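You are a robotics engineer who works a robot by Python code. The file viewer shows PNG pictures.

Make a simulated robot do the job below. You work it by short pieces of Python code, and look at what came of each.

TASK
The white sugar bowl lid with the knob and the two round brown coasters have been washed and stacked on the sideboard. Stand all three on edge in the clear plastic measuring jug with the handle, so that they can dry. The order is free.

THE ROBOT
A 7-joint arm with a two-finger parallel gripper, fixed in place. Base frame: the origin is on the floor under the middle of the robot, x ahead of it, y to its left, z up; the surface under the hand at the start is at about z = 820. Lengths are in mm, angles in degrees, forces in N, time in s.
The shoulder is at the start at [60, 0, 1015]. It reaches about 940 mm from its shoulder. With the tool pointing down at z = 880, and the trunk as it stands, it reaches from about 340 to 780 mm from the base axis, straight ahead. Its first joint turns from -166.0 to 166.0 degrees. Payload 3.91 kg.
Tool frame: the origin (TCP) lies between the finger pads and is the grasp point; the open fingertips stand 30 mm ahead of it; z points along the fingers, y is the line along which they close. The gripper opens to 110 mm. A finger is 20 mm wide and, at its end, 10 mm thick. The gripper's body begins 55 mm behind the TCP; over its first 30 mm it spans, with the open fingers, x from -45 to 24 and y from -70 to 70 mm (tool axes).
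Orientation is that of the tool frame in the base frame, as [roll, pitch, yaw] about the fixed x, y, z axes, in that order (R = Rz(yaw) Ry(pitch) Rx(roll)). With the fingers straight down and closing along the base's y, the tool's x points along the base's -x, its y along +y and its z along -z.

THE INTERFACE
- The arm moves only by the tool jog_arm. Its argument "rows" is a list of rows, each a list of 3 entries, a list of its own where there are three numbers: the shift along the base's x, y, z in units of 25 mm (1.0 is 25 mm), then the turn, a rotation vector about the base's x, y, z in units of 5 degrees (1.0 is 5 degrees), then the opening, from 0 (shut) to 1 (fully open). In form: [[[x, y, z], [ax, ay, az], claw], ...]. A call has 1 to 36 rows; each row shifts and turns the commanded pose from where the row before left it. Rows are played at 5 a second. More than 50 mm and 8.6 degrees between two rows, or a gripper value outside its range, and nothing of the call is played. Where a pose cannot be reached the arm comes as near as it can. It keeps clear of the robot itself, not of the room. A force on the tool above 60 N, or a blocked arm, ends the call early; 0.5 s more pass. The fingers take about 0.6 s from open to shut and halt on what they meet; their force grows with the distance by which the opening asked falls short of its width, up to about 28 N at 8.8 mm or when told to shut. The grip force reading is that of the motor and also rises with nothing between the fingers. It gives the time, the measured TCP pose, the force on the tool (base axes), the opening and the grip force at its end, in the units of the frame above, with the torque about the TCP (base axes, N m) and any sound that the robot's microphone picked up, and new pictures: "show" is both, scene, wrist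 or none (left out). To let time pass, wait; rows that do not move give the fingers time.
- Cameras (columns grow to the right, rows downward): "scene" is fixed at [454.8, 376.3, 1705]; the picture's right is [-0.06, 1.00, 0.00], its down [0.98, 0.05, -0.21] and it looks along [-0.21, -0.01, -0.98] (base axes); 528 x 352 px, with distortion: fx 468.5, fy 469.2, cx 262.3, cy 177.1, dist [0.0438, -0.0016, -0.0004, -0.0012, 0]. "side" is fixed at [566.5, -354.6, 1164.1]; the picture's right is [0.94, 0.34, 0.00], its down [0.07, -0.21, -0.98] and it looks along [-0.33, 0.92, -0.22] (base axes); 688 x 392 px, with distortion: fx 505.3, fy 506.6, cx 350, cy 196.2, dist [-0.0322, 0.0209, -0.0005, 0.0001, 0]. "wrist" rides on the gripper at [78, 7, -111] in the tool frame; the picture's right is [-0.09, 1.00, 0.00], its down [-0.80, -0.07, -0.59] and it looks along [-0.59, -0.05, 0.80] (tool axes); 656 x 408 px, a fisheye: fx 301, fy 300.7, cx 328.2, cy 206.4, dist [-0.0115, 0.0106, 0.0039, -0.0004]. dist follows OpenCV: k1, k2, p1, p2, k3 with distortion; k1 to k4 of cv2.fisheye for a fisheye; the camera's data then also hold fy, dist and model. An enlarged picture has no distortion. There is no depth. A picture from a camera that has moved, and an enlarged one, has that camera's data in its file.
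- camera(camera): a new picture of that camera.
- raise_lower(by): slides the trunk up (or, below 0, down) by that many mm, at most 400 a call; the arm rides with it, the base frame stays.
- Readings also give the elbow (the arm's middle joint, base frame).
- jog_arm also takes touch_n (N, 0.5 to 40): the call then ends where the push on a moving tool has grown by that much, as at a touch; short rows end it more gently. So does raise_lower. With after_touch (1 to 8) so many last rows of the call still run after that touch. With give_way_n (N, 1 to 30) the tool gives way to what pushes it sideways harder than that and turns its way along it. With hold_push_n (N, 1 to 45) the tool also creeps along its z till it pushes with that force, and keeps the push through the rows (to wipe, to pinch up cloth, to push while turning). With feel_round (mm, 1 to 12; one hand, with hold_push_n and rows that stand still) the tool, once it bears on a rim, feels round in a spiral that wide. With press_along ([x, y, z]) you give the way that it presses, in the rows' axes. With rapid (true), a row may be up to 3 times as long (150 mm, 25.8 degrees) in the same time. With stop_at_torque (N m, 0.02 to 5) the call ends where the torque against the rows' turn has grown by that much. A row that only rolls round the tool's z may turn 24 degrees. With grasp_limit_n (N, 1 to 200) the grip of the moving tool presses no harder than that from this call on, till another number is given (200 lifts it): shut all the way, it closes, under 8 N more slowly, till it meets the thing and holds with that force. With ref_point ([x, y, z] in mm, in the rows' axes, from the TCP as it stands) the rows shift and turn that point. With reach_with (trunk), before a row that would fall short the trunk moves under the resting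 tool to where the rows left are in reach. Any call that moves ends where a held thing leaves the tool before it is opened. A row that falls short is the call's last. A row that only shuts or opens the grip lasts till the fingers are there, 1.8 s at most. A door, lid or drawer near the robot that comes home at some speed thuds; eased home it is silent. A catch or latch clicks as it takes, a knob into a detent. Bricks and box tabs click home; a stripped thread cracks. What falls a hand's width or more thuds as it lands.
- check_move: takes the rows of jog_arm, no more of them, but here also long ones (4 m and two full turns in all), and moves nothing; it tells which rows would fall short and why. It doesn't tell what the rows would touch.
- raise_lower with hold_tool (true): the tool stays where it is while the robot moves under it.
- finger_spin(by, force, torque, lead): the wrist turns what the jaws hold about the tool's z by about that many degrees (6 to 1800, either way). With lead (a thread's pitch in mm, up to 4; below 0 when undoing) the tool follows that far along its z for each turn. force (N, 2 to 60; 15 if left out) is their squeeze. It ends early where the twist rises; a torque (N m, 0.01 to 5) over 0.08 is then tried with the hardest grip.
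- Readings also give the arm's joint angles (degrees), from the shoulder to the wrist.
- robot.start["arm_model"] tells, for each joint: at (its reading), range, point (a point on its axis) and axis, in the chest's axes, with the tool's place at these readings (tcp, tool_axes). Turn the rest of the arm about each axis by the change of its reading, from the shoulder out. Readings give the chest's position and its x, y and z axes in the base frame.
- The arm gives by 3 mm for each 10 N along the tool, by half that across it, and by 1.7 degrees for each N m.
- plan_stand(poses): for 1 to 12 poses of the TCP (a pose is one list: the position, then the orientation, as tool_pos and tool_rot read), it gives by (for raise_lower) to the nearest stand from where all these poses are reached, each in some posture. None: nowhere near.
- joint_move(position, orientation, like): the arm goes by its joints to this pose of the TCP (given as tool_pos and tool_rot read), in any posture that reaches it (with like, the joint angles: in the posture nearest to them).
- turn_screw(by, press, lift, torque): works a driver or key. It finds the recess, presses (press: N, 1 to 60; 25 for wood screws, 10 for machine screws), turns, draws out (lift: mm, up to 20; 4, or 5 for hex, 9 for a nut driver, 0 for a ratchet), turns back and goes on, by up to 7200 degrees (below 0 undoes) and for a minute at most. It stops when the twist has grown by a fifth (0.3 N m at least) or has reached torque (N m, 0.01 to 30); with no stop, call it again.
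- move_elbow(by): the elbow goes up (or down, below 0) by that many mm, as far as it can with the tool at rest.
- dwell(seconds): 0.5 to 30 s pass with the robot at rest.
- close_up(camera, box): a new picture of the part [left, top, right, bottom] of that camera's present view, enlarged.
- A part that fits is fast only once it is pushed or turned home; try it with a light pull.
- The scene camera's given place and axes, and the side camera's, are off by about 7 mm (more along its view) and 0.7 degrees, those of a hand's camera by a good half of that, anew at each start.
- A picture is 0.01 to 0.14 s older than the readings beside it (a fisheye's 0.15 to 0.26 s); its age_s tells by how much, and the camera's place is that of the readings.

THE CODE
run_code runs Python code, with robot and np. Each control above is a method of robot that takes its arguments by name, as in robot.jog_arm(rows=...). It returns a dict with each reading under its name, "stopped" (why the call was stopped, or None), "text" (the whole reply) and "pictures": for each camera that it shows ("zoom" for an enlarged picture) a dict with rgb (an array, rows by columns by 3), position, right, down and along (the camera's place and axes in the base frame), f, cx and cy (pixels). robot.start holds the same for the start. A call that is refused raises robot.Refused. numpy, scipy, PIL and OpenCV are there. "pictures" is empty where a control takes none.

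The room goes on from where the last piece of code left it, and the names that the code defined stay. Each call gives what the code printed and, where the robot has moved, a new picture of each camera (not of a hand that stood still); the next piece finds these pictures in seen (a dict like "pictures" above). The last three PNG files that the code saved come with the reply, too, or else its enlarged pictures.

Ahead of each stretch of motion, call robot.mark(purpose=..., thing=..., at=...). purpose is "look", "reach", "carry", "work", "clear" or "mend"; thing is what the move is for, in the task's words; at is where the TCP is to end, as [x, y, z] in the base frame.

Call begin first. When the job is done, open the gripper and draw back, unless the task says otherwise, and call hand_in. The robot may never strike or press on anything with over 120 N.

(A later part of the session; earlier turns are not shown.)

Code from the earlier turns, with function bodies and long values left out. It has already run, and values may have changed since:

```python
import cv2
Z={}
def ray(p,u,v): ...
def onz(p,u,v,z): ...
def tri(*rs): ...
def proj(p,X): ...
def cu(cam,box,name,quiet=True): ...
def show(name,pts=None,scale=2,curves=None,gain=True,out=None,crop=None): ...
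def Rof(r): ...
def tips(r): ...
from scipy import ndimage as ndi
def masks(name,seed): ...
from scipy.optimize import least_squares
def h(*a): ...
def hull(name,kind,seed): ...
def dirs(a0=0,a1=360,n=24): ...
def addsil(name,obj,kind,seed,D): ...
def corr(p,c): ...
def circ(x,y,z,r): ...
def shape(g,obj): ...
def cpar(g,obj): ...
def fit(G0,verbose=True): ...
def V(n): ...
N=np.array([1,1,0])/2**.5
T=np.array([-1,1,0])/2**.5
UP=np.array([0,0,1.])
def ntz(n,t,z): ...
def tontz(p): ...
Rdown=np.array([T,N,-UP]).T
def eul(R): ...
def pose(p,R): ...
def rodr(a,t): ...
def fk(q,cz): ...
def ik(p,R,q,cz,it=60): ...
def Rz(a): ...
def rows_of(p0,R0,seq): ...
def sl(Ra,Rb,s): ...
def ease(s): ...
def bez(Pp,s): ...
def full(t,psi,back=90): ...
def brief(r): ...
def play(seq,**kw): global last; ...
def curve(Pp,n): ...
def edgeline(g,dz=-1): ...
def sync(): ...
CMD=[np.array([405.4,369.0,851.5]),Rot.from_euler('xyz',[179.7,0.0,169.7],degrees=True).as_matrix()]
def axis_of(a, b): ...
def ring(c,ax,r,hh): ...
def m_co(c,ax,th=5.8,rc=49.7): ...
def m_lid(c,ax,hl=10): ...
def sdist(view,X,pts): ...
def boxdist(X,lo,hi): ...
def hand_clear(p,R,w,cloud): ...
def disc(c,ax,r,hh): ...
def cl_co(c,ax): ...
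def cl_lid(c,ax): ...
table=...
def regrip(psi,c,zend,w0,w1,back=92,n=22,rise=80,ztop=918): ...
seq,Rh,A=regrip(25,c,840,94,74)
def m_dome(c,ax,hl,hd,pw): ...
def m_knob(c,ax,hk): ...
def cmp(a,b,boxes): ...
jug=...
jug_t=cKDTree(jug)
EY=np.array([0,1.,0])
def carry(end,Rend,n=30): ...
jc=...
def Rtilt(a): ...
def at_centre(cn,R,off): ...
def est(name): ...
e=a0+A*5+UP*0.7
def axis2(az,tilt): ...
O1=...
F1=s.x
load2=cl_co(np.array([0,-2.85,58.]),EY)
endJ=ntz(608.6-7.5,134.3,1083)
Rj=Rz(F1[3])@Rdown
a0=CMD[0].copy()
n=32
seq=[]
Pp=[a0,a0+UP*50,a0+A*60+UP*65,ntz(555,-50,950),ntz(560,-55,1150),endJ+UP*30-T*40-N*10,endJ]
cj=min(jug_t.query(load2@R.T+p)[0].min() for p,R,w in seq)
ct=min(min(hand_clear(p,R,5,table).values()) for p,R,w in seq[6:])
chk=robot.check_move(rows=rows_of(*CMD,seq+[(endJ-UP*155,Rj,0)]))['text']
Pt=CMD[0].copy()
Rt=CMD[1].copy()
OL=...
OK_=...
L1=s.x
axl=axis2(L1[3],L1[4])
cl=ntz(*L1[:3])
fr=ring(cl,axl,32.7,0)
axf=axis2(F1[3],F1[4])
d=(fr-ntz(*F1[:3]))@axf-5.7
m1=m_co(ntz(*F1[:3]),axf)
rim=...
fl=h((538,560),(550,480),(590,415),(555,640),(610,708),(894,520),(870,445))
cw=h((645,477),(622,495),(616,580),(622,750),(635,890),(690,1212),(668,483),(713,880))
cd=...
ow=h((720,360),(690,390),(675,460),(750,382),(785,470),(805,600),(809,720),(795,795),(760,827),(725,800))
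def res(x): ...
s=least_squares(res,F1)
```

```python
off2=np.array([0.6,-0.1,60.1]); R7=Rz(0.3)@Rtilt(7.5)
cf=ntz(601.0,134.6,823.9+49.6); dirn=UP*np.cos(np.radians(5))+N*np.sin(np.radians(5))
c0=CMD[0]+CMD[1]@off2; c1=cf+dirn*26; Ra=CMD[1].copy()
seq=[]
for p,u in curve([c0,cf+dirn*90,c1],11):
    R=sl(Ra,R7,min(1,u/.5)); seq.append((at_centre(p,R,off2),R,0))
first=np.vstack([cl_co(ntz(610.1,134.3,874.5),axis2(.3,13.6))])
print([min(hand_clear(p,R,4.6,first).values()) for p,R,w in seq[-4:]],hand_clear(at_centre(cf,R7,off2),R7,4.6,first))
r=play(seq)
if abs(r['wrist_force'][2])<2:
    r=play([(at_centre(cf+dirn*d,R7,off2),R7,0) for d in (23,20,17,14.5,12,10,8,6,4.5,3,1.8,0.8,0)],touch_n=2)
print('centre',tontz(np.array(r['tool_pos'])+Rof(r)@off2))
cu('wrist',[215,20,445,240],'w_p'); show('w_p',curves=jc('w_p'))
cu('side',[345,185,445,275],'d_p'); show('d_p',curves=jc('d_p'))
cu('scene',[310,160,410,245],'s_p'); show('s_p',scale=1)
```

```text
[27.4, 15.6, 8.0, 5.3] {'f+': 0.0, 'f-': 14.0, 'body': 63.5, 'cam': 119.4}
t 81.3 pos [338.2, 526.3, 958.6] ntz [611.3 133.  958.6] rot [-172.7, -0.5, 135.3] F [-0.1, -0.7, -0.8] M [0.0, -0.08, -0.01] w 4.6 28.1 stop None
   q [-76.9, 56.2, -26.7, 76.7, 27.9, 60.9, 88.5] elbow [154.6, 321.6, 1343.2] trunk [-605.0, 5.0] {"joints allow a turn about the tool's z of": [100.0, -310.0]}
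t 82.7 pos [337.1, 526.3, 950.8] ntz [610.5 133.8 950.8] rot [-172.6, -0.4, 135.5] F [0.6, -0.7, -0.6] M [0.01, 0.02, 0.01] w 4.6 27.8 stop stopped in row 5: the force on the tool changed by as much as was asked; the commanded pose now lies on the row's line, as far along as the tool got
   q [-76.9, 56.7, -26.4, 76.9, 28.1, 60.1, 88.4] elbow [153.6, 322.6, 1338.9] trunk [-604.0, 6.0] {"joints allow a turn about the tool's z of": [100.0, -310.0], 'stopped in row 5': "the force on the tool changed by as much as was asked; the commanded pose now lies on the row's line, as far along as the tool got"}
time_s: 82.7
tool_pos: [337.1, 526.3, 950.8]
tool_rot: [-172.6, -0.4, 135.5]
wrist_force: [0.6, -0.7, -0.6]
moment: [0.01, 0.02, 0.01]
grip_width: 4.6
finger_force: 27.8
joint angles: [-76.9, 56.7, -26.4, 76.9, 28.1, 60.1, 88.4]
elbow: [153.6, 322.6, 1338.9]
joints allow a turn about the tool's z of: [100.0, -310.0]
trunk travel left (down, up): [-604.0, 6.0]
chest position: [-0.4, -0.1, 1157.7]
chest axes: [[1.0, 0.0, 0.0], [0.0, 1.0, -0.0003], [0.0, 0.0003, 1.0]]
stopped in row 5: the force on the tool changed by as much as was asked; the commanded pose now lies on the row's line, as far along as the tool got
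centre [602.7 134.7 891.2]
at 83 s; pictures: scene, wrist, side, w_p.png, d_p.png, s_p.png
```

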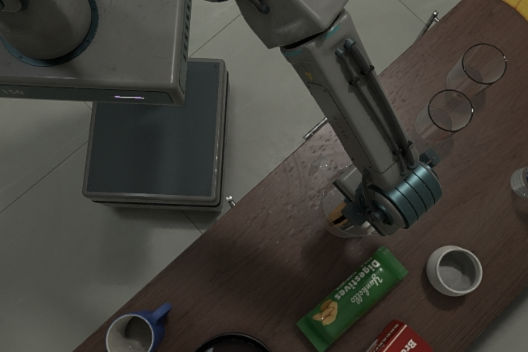

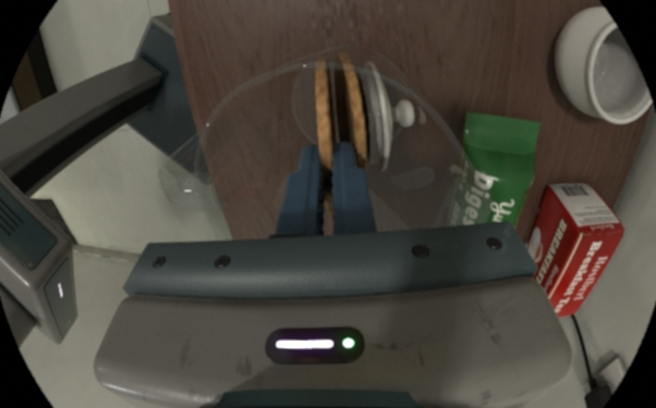

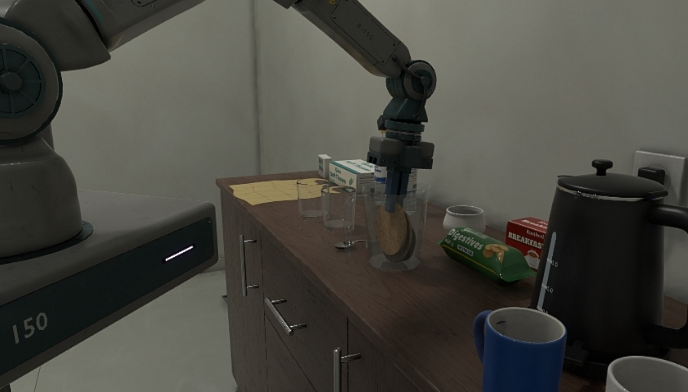

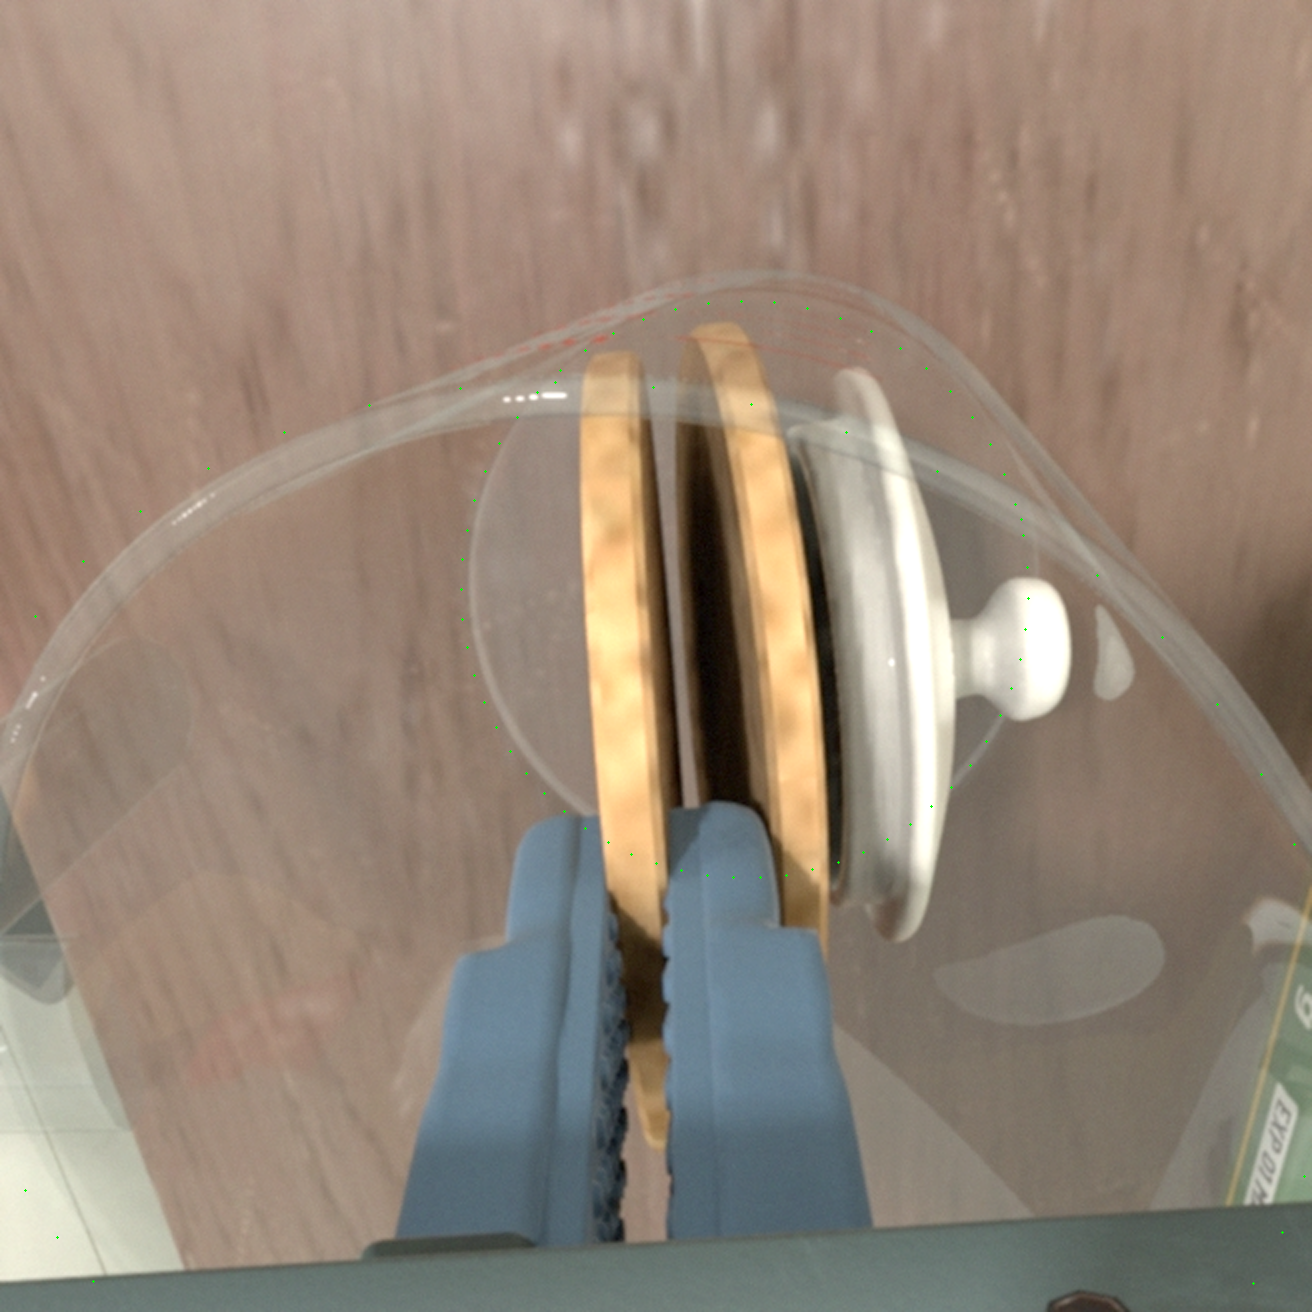

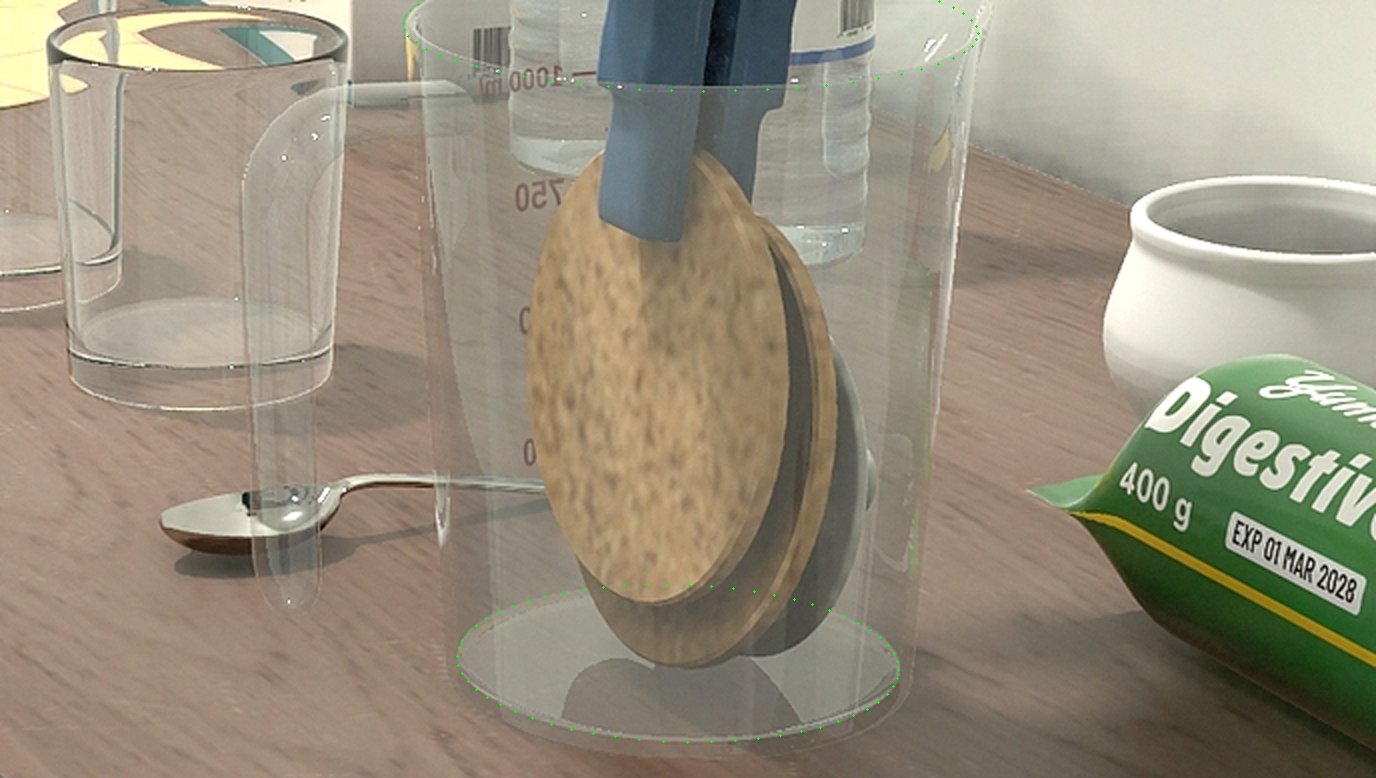

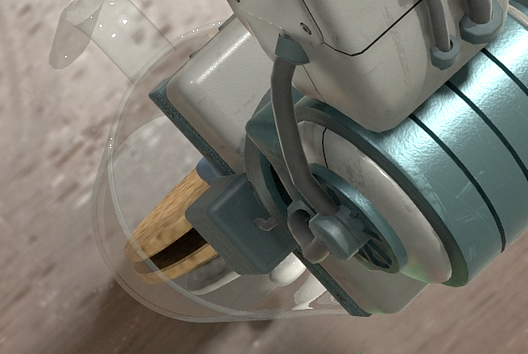

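```python
def shift(a,b,box):
    f=lambda n:cv2.cvtColor(Z[n]['rgb'],cv2.COLOR_RGB2GRAY).astype(np.float32)
    A_,B_=f(a),f(b); x0,y0,x1,y1=box
    best=least_squares(lambda s:(lambda u,v:((u-u.mean())/u.std()-(v-v.mean())/v.std()).ravel())(A_[y0:y1,x0:x1],ndi.shift(B_,(-s[1],-s[0]),order=1)[y0:y1,x0:x1]),[0.1,0.1],diff_step=None,jac='3-point',x_scale=1,method='trf',) if False else None
    m=cv2.matchTemplate(cv2.resize(B_[y0-6:y1+6,x0-6:x1+6],None,fx=4,fy=4),cv2.resize(A_[y0:y1,x0:x1],None,fx=4,fy=4),cv2.TM_CCOEFF_NORMED)
    j,i=np.unravel_index(m.argmax(),m.shape); return (i/4-6,j/4-6,float(m.max()))
print('handle scene',shift('s_n','s_p',(45,8,110,75)))
cu('side',[345,195,445,275],'d_p2'); print('side 750',shift('d_n','d_p2',(246,50,268,75)),'floor',shift('d_n','d_p2',(430,320,470,355)),'lid',shift('d_n','d_p2',(435,170,458,270)),'co1',shift('d_n','d_p2',(420,130,434,220)))
O2={'w_p':h((615,350),(588,370),(580,460),(588,650),(602,820),(657,1148),(640,355),(663,560),(682,790)),
    'd_p':h((528,360),(540,260),(570,187),(600,153),(720,165),(765,230),(790,350),(778,460),(735,560),(660,606),(590,570),(545,480))}
O1b={'w_p':h((720,322),(690,340),(677,420),(680,600),(698,800),(745,332),(780,430),(810,620),(828,850),(828,930)),
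    'd_p':h((760,217),(805,265),(832,350),(838,420),(815,540),(770,628),(690,668),(620,637),(585,582))}
for nm,O,x0 in [('second',O2,[600,134.7,891,0,7]),('first',O1b,[610,134,874.5,0,13.5])]:
    def res(x): return np.concatenate([sdist(V(v),m_co(ntz(*x[:3]),axis2(x[3],x[4])),p) for v,p in O.items()])
    s=least_squares(res,x0); print(nm,s.x,res(s.x))
cu('wrist',[300,110,390,200],'w_p2')
```

```text
handle scene (np.float64(1.0), np.float64(-2.5), 0.9612473845481873)
side 750 (np.float64(-2.0), np.float64(-0.5), 0.9675328731536865) floor (np.float64(-2.25), np.float64(-0.75), 0.9832085371017456) lid (np.float64(-2.0), np.float64(-1.25), 0.9294856190681458) co1 (np.float64(-2.5), np.float64(-6.0), 0.8105087280273438)
second [599.3 135.5 890.2   0.3   7.1] [-2.6 -2.   0.8  0.3 -0.7 -1.8  0.5 -0.1  1.   1.3  1.6  1.5  0.9 -1.
  1.3  1.1 -1.  -2.1  0.9 -0.   0.4]
first [610.  135.1 874.3  -0.   13.1] [ 0.3 -1.8  0.2  0.3 -0.4 -0.2 -1.  -0.7  0.9  1.  -0.7 -0.5 -0.6  0.
 -1.   0.  -0.4 -0.8  0.9]
at 83 s; pictures: d_p2.png, w_p2.png
```

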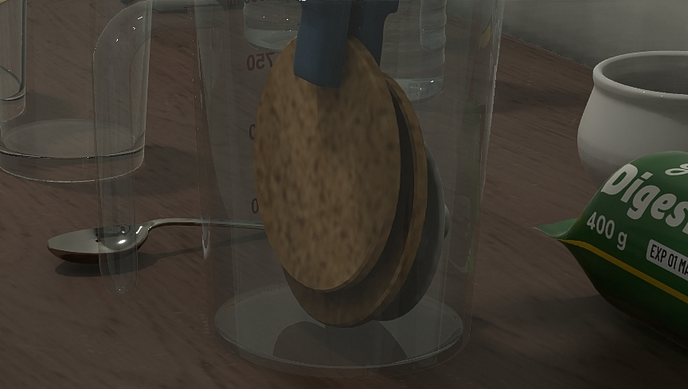

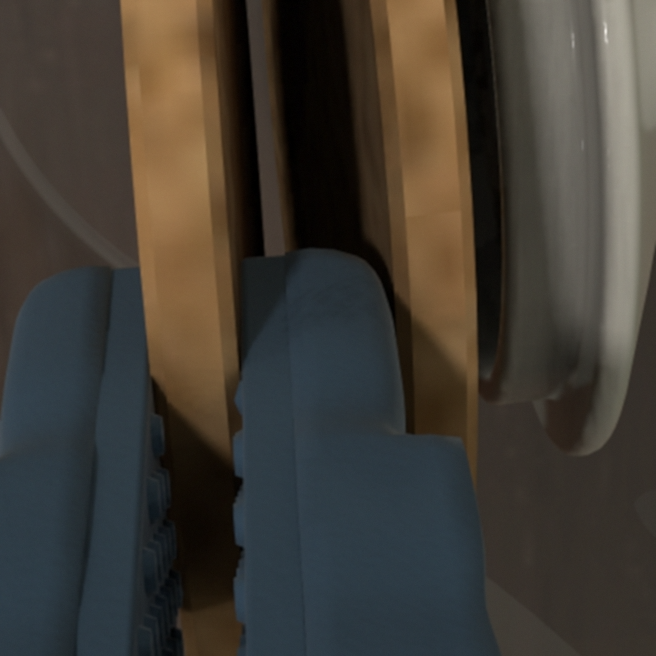

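```python
a0=CMD[0].copy(); Rc=CMD[1].copy()
path=[(1.5,0),(2.5,1.5),(2.4,4),(2.2,6.5),(2.0,9),(1.7,11),(1.5,12.8),(1.3,14.3),(1.1,15.5),(1.0,16.4)]
r=play([(a0+N*dn-UP*dz-T*0.4,Rc,0) for dn,dz in path],touch_n=3)
print('centre',tontz(np.array(r['tool_pos'])+Rof(r)@off2))
cu('wrist',[215,20,445,240],'w_q'); show('w_q',curves=jc('w_q'))
cu('side',[345,195,445,275],'d_q'); show('d_q',curves=jc('d_q'))
cu('scene',[310,160,410,245],'s_q'); show('s_q',scale=1)
print('handle scene',shift('s_n','s_q',(45,8,110,75)),'side 750',shift('d_n','d_q',(246,50,268,75)))
```

```text
t 84.2 pos [337.5, 527.8, 945.9] ntz [611.9 134.6 945.9] rot [-172.7, -0.3, 135.3] F [-0.5, -0.9, -0.4] M [-0.03, 0.04, -0.01] w 4.6 27.8 stop stopped in row 5: the force on the tool changed by as much as was asked; the commanded pose now lies on the row's line, as far along as the tool got
   q [-76.6, 57.4, -26.3, 76.3, 28.1, 60.1, 88.4] elbow [153.8, 324.6, 1333.4] trunk [-604.0, 6.0] {"joints allow a turn about the tool's z of": [100.0, -310.0], 'stopped in row 5': "the force on the tool changed by as much as was asked; the commanded pose now lies on the row's line, as far along as the tool got"}
time_s: 84.2
tool_pos: [337.5, 527.8, 945.9]
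tool_rot: [-172.7, -0.3, 135.3]
wrist_force: [-0.5, -0.9, -0.4]
moment: [-0.03, 0.04, -0.01]
grip_width: 4.6
finger_force: 27.8
joint angles: [-76.6, 57.4, -26.3, 76.3, 28.1, 60.1, 88.4]
elbow: [153.8, 324.6, 1333.4]
joints allow a turn about the tool's z of: [100.0, -310.0]
trunk travel left (down, up): [-604.0, 6.0]
chest position: [-0.4, -0.1, 1157.7]
chest axes: [[1.0, 0.0, 0.0], [0.0, 1.0, -0.0003], [0.0, 0.0003, 1.0]]
stopped in row 5: the force on the tool changed by as much as was asked; the commanded pose now lies on the row's line, as far along as the tool got
centre [604.1 135.4 886.3]
handle scene (np.float64(1.0), np.float64(-2.25), 0.9695696830749512) side 750 (np.float64(-2.0), np.float64(-0.5), 0.9723504185676575)
at 84 s; pictures: scene, wrist, side, w_q.png, d_q.png, s_q.png
```

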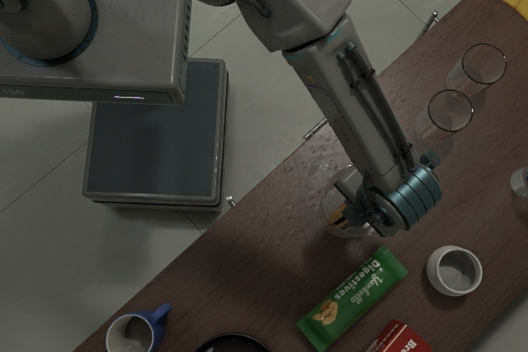

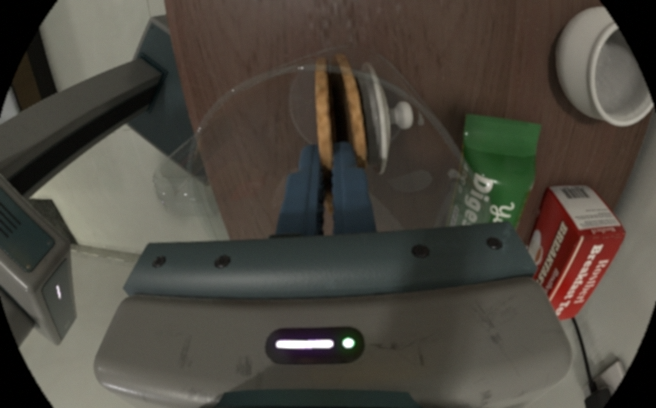

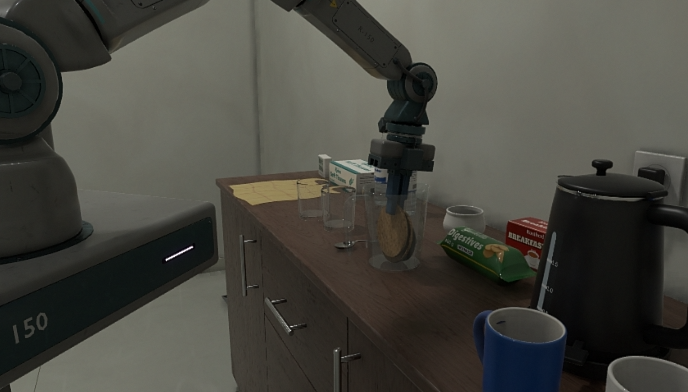

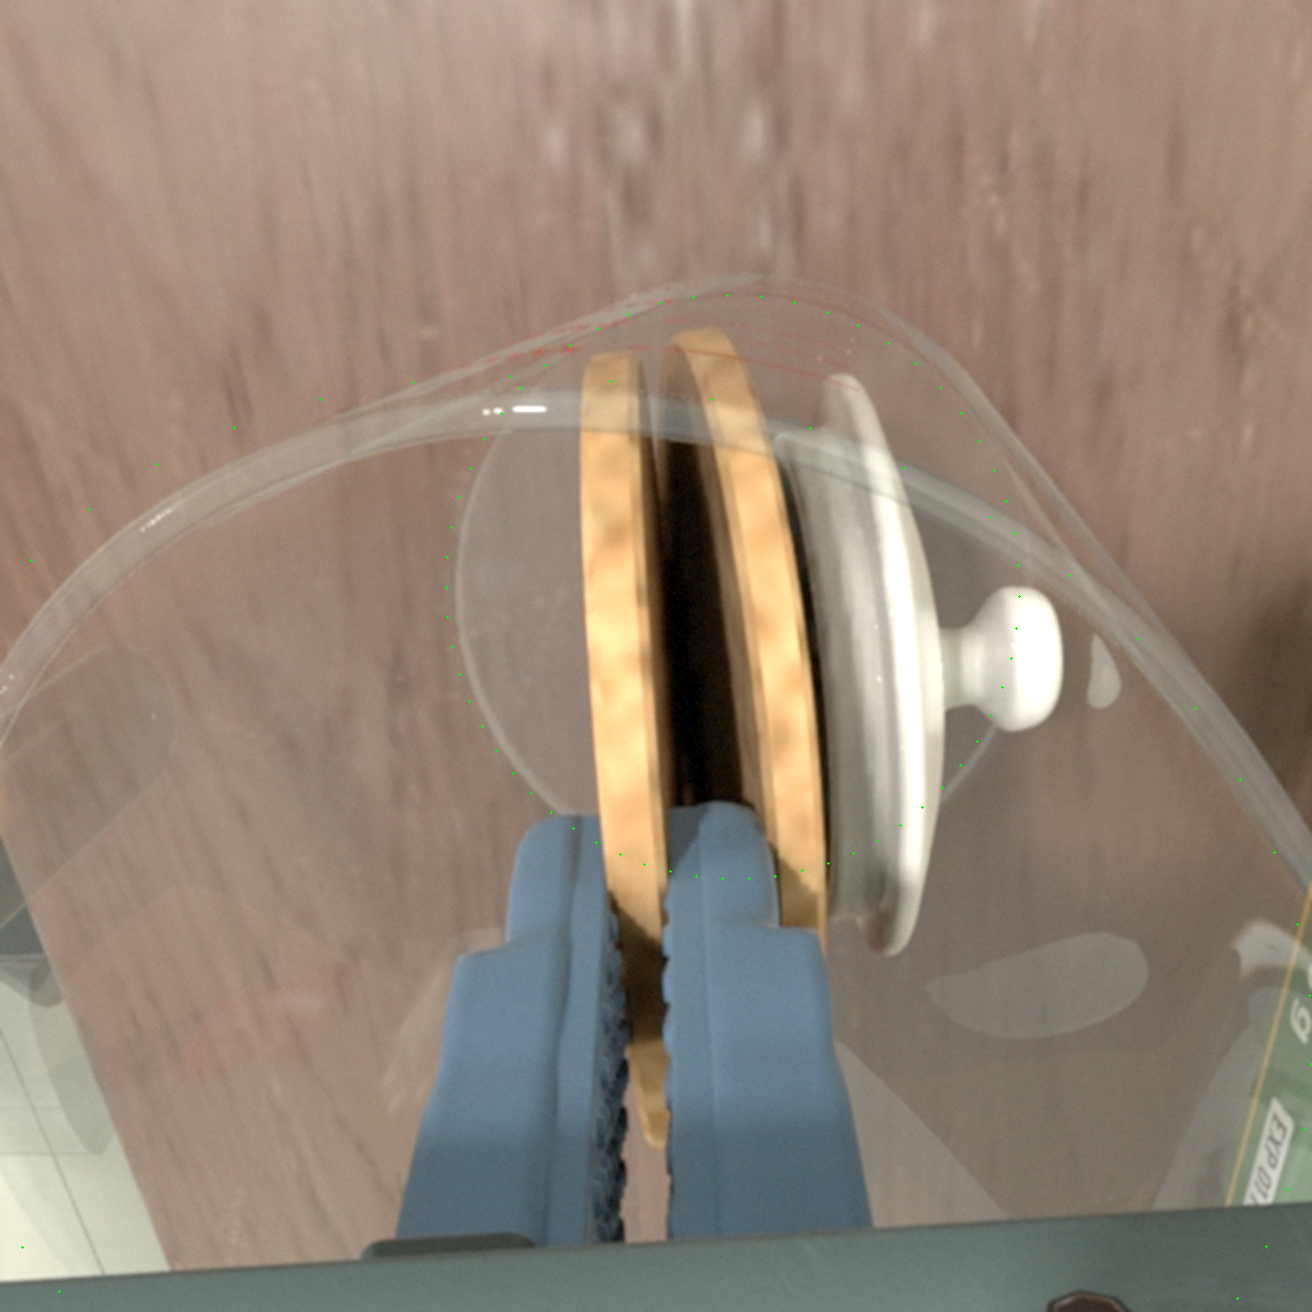

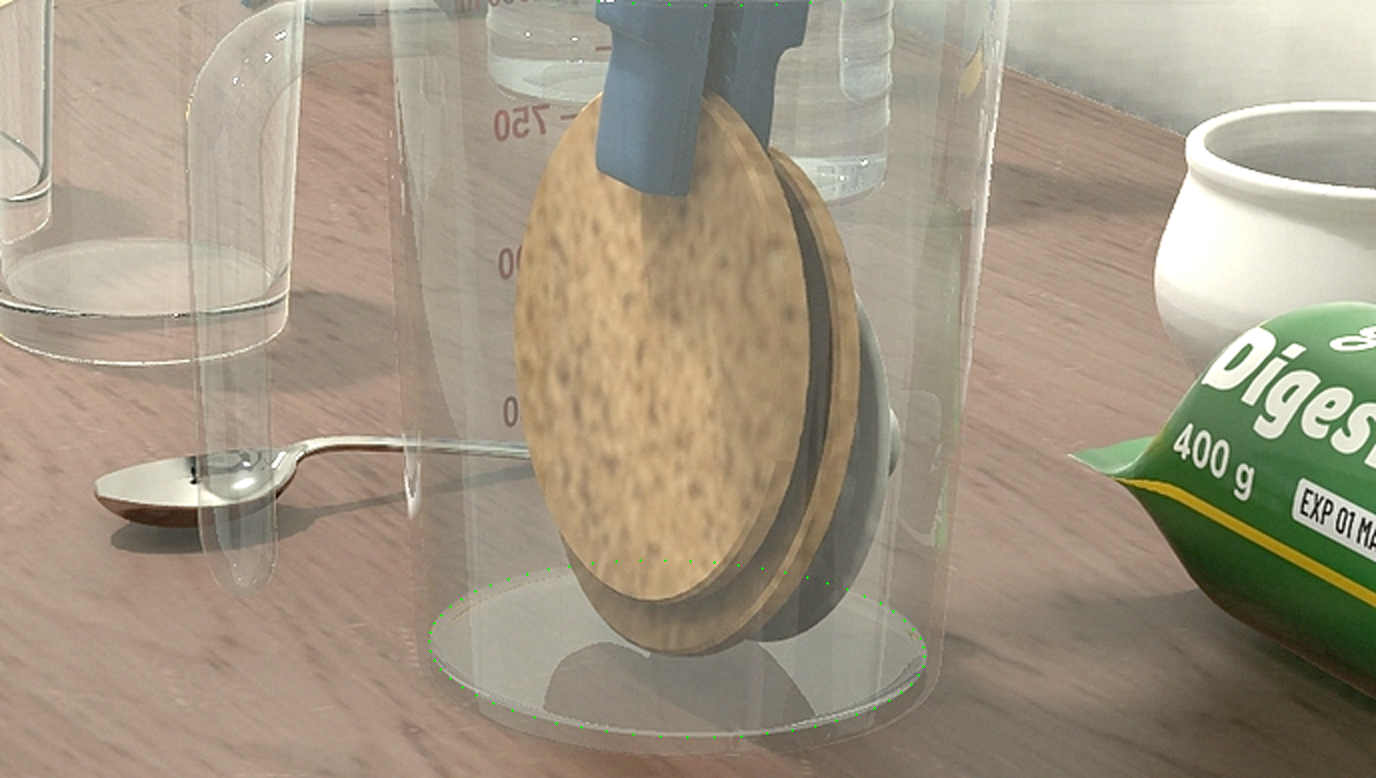

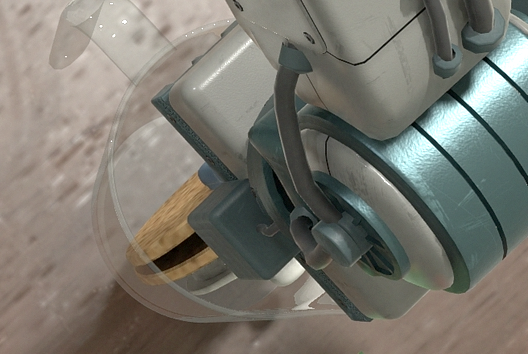

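```python
O2={'w_q':O2['w_p'],'d_q':h((514,325),(527,215),(560,135),(595,97),(735,110),(780,180),(809,310),(798,435),(750,550),(660,604),(585,562),(533,455))}
O1b={'w_q':h((703,327),(672,345),(660,420),(728,338),(770,440),(805,620),(826,850),(827,930)),
    'd_q':h((775,148),(822,200),(853,290),(859,375),(833,510),(780,608),(685,656),(610,622),(570,555))}
FF={}
for nm,O,x0 in [('second',O2,[600,134.7,886,0,7]),('first',O1b,[610,134,874.5,0,13.5])]:
    def res(x): return np.concatenate([sdist(V(v),m_co(ntz(*x[:3]),axis2(x[3],x[4])),p) for v,p in O.items()])
    s=least_squares(res,x0); FF[nm]=s.x; print(nm,s.x,res(s.x))
f2,f1=FF['second'],FF['first']
dz=(f1[2]+23.2)-f2[2]; dn=(f1[0]-0.4+23.2*np.tan(np.radians(7))-5.75-0.4)-f2[0]; print(dz,dn)
if 9<dz<15 and 3<dn<7.5:
    a0=CMD[0].copy()
    play([(a0+UP*dz*a+N*dn*b-T*0.4*a,CMD[1],0) for a,b in [(.35,.08),(.75,.17),(1,.3),(1,.55),(1,.8),(1,1),(1,1)]])
    cu('wrist',[215,20,445,240],'w_r'); show('w_r',curves=jc('w_r'))
    cu('side',[345,190,445,275],'d_r'); show('d_r',curves=jc('d_r'))
```

```text
second [600.8 134.6 886.7   0.1   7.3] [-3.6 -2.8  0.2 -0.4 -1.6  0.3  0.7  1.   2.5  3.2  3.7  3.   0.9 -1.6
 -0.2  0.2 -1.4 -2.3  1.5  0.4  1.1]
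first [610.1 133.8 874.3  -0.6  15.1] [ 0.8 -1.4 -1.4 -1.8 -2.2 -0.4  1.9  2.6 -0.6 -2.4 -1.7 -1.  -0.8 -0.2
 -0.8 -1.4  0.5]
10.861398597632046 5.624163418426065
t 85.6 pos [342.1, 532.3, 958.2] ntz [618.3 134.5 958.2] rot [-172.7, -0.3, 135.3] F [0.0, -0.6, 0.0] M [-0.03, 0.07, -0.03] w 4.6 27.6 stop None
   q [-76.3, 57.0, -26.5, 74.8, 27.7, 61.9, 88.8] elbow [156.0, 322.7, 1337.5] trunk [-604.0, 6.0] {"joints allow a turn about the tool's z of": [100.0, -310.0]}
at 86 s; pictures: scene, wrist, side, w_r.png, d_r.png
```

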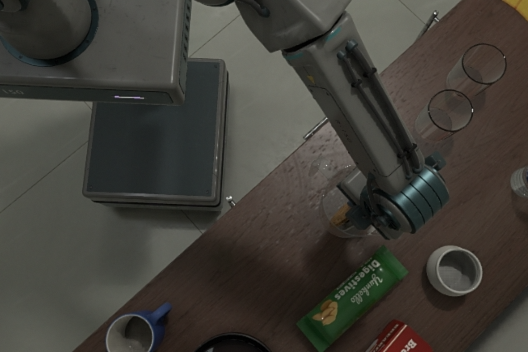

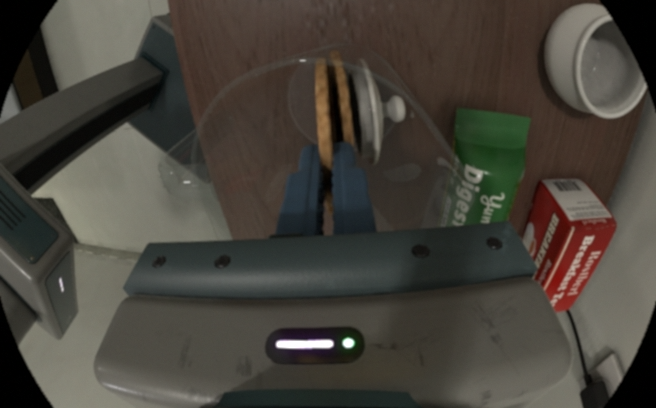

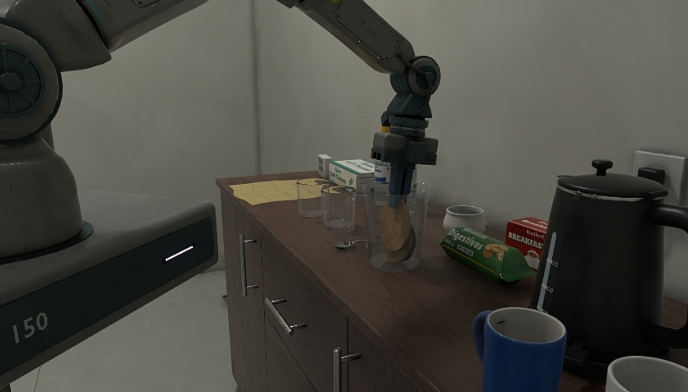

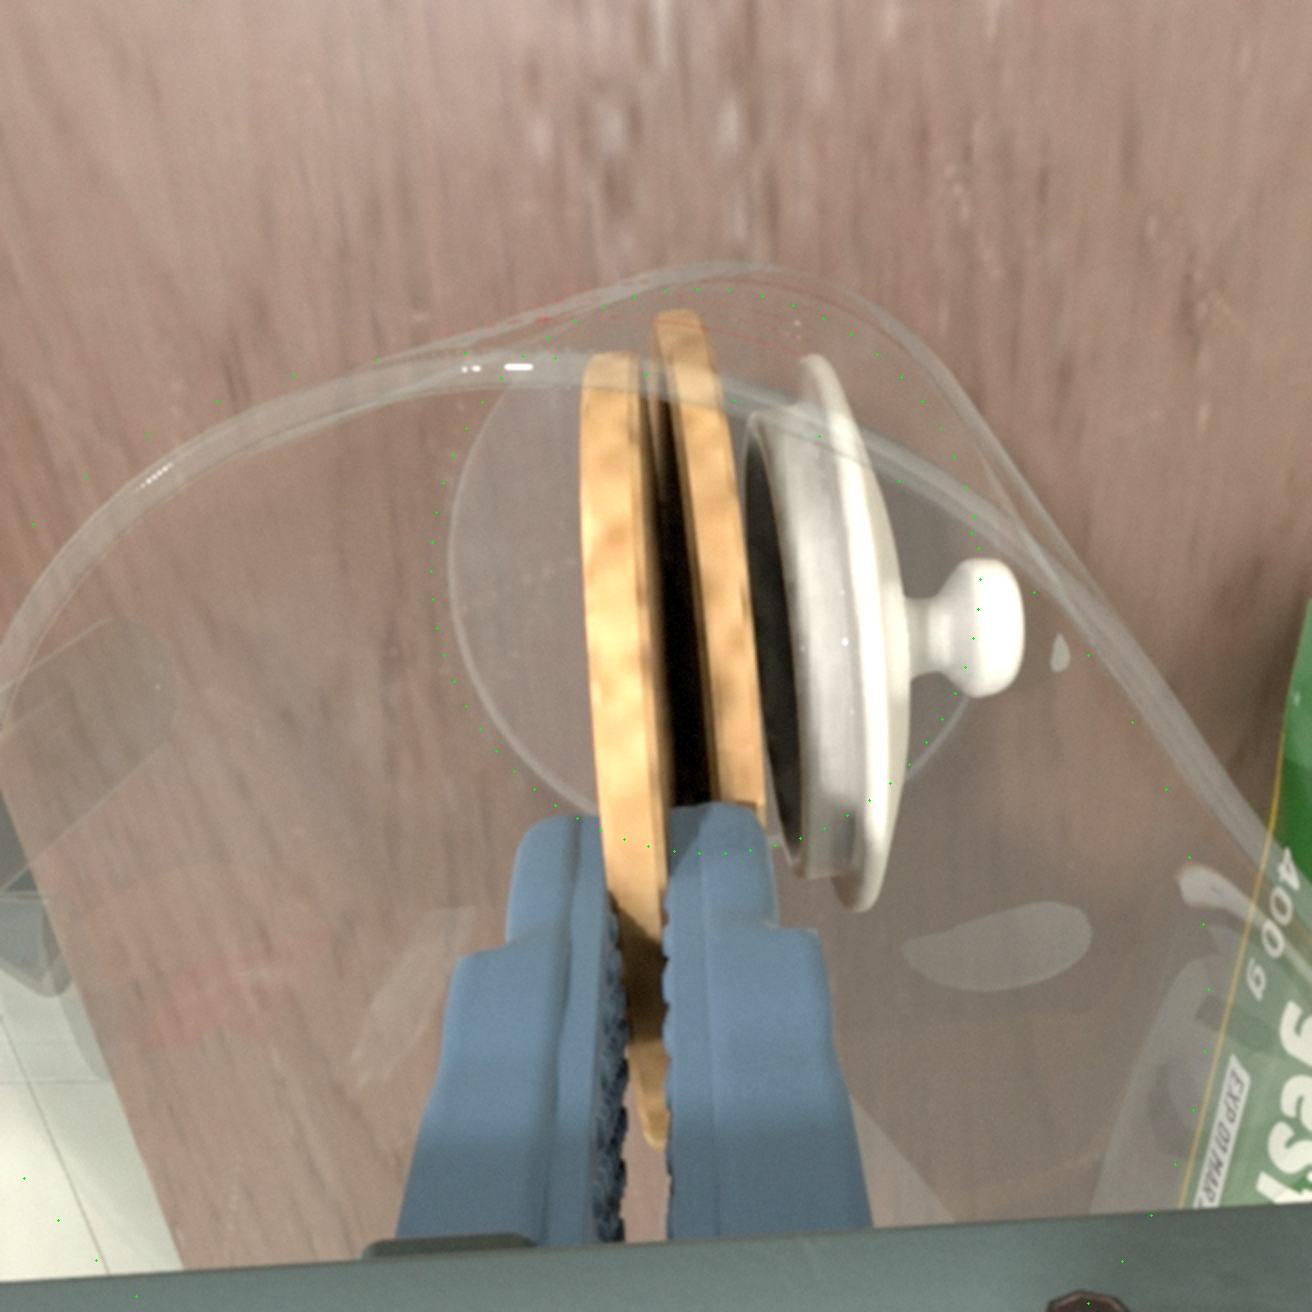

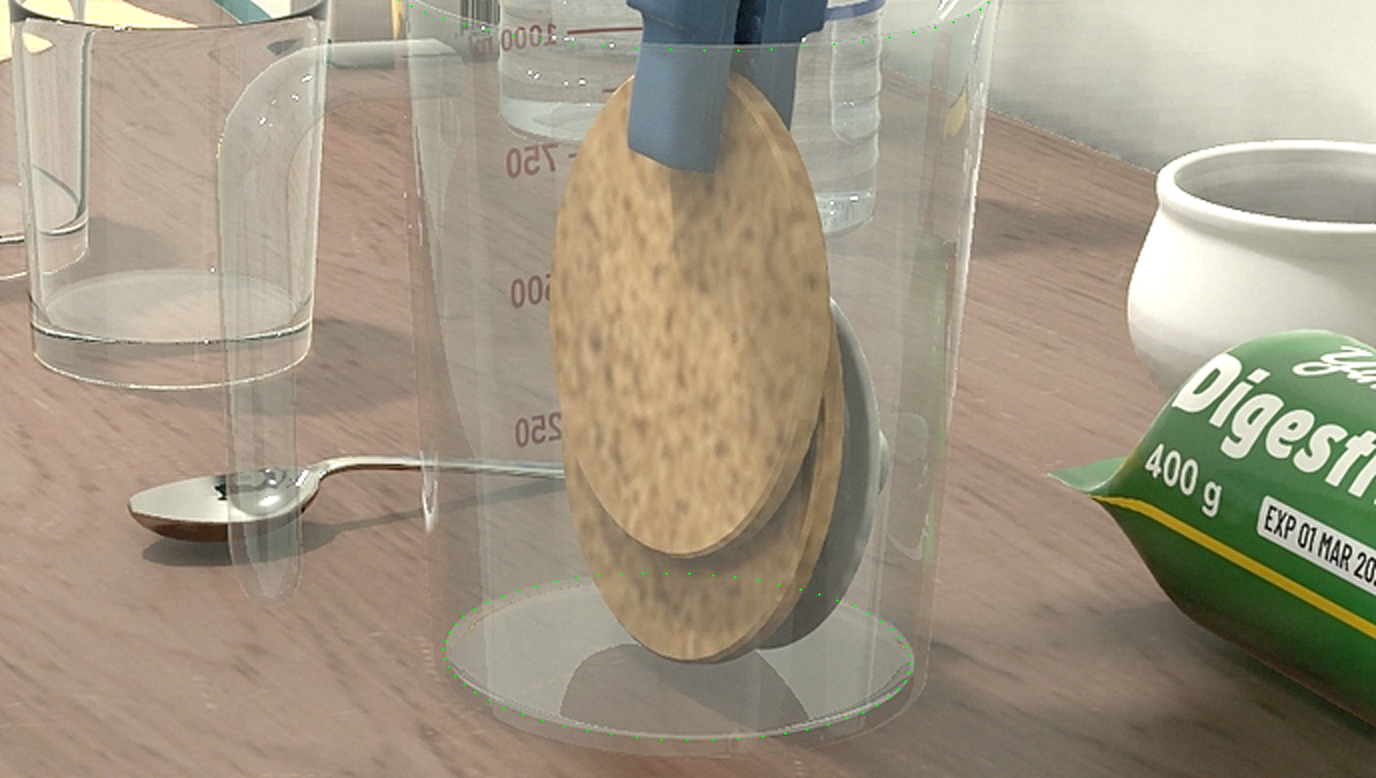

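```python
robot.mark(purpose='clear',thing='second coaster',at=[float(a) for a in ntz(560,70,1110)])
play([(CMD[0],CMD[1],12),(CMD[0]+UP*3,CMD[1],14),(CMD[0]+UP*9,CMD[1],14)])
cu('wrist',[215,20,445,240],'w_s'); show('w_s',curves=jc('w_s'))
cu('side',[345,190,445,275],'d_s'); show('d_s',curves=jc('d_s'))
```

```text
t 87.2 pos [341.9, 531.2, 966.8] ntz [617.4 133.9 966.8] rot [-172.6, -0.4, 135.4] F [-0.3, 0.1, 0.2] M [0.02, 0.03, 0.02] w 14.9 0.0 stop None
   q [-76.4, 56.2, -26.7, 74.8, 27.3, 62.6, 89.0] elbow [156.8, 320.6, 1341.8] trunk [-604.0, 6.0] {"joints allow a turn about the tool's z of": [100.0, -310.0]}
at 87 s; pictures: scene, wrist, side, w_s.png, d_s.png
```

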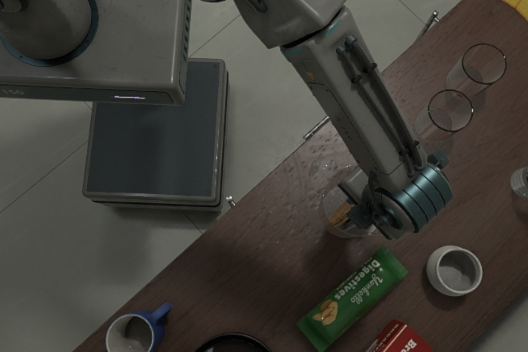

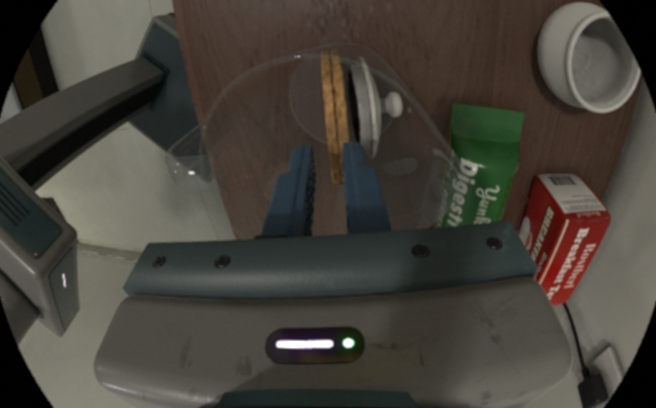

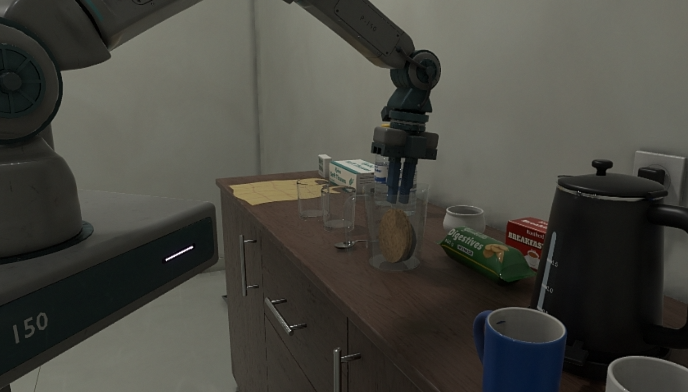

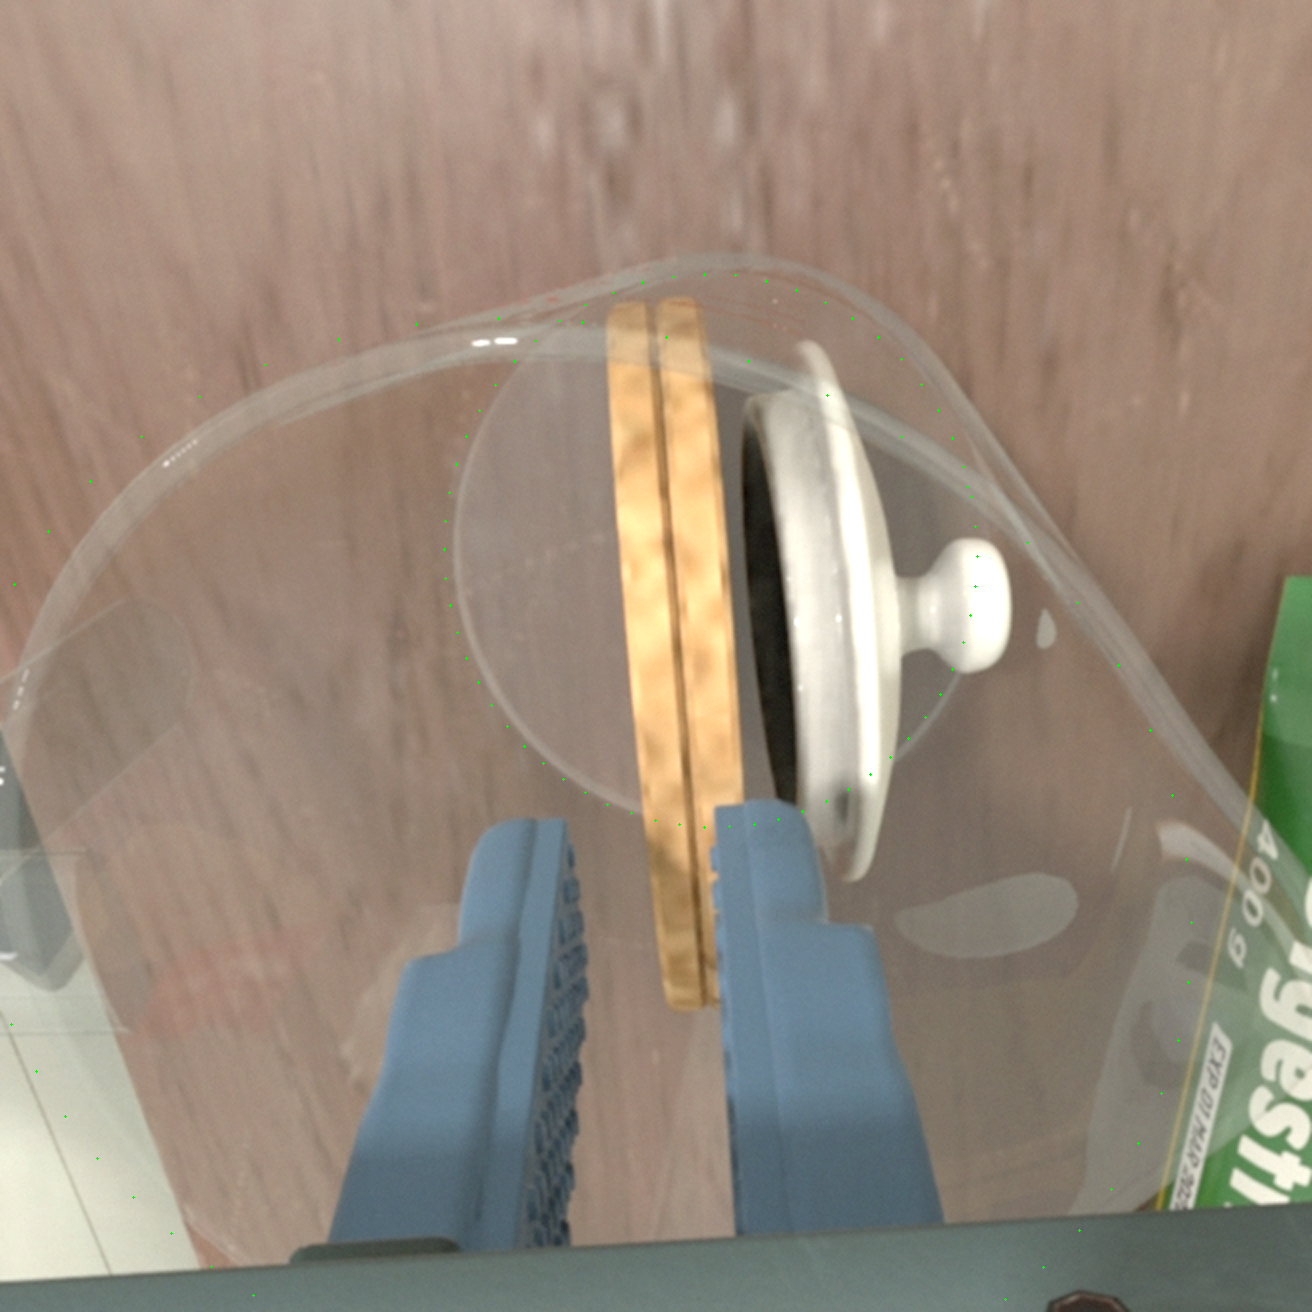

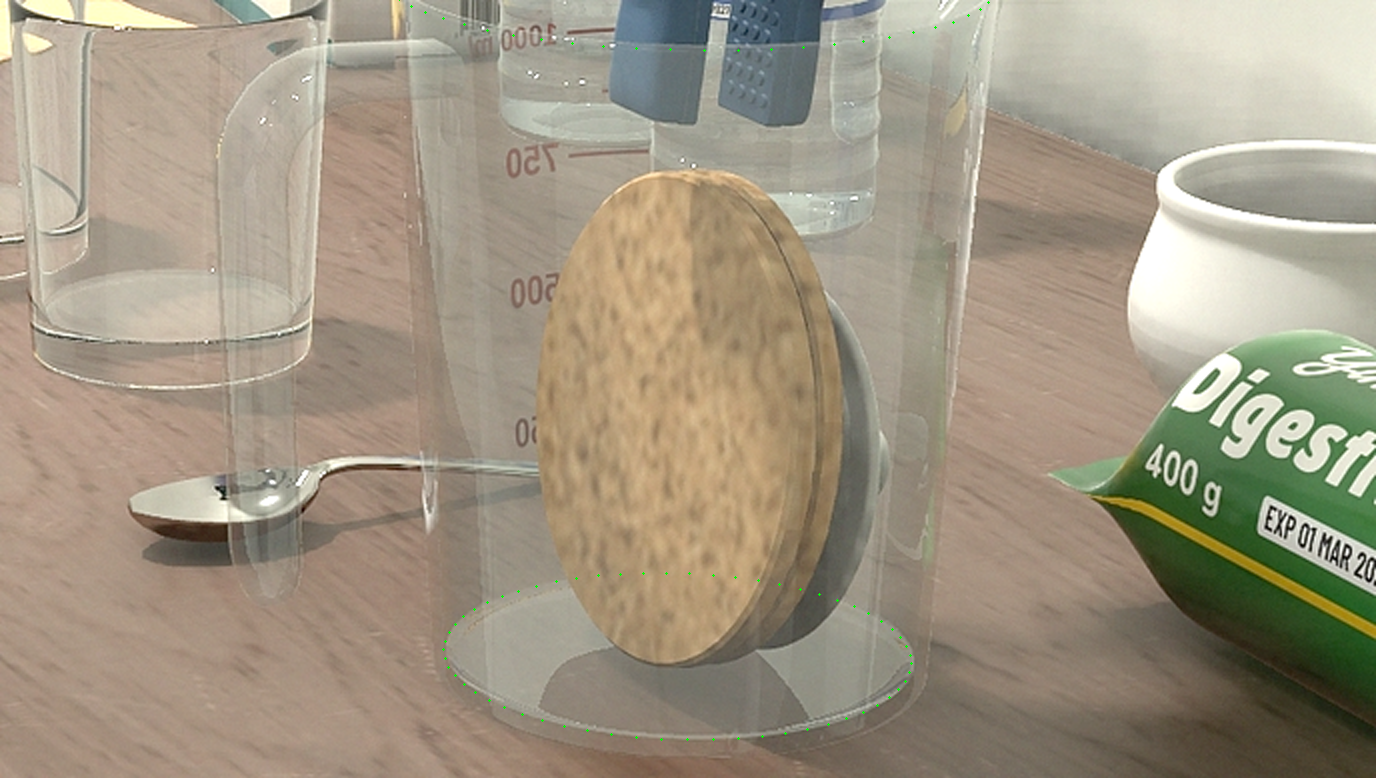

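```python
a0=CMD[0].copy(); Ra=CMD[1].copy(); e=ntz(540,60,1110)
robot.mark(purpose='clear',thing='measuring jug',at=[float(a) for a in e])
seq=[(p,sl(Ra,Rdown,u),14+96*ease((u-.3)/.5)) for p,u in curve([a0,a0+UP*120,e],9)]
cl_=[min(hand_clear(p,R,w,jug).values()) for p,R,w in seq]; print(cl_)
if min(cl_)>12:
    play(seq+[seq[-1]])
    cu('side',[345,175,445,278],'d_t'); show('d_t')
    cu('scene',[310,160,410,245],'s_t'); show('s_t')
    cu('side',[345,190,445,275],'d_t2')
    print('moved since release',shift('d_s','d_t2',(265,80,450,340)))
```

```text
[25.3, 31.8, 41.1, 57.4, 76.1, 94.2, 106.6, 112.8, 114.8]
t 89.6 pos [339.6, 426.1, 1109.9] ntz [ 541.4   61.2 1109.9] rot [-179.5, 0.1, 135.0] F [-0.4, 0.4, 0.3] M [-0.02, 0.01, -0.01] w 110.0 0.0 stop None
   q [-82.2, 30.0, -34.7, 98.6, 19.5, 58.1, 85.4] elbow [112.3, 209.9, 1473.4] trunk [-604.0, 6.0] {"joints allow a turn about the tool's z of": [120.0, -320.0]}
moved since release (np.float64(0.0), np.float64(0.0), 0.8718675971031189)
at 90 s; pictures: scene, wrist, side, d_t.png, s_t.png, d_t2.png
```

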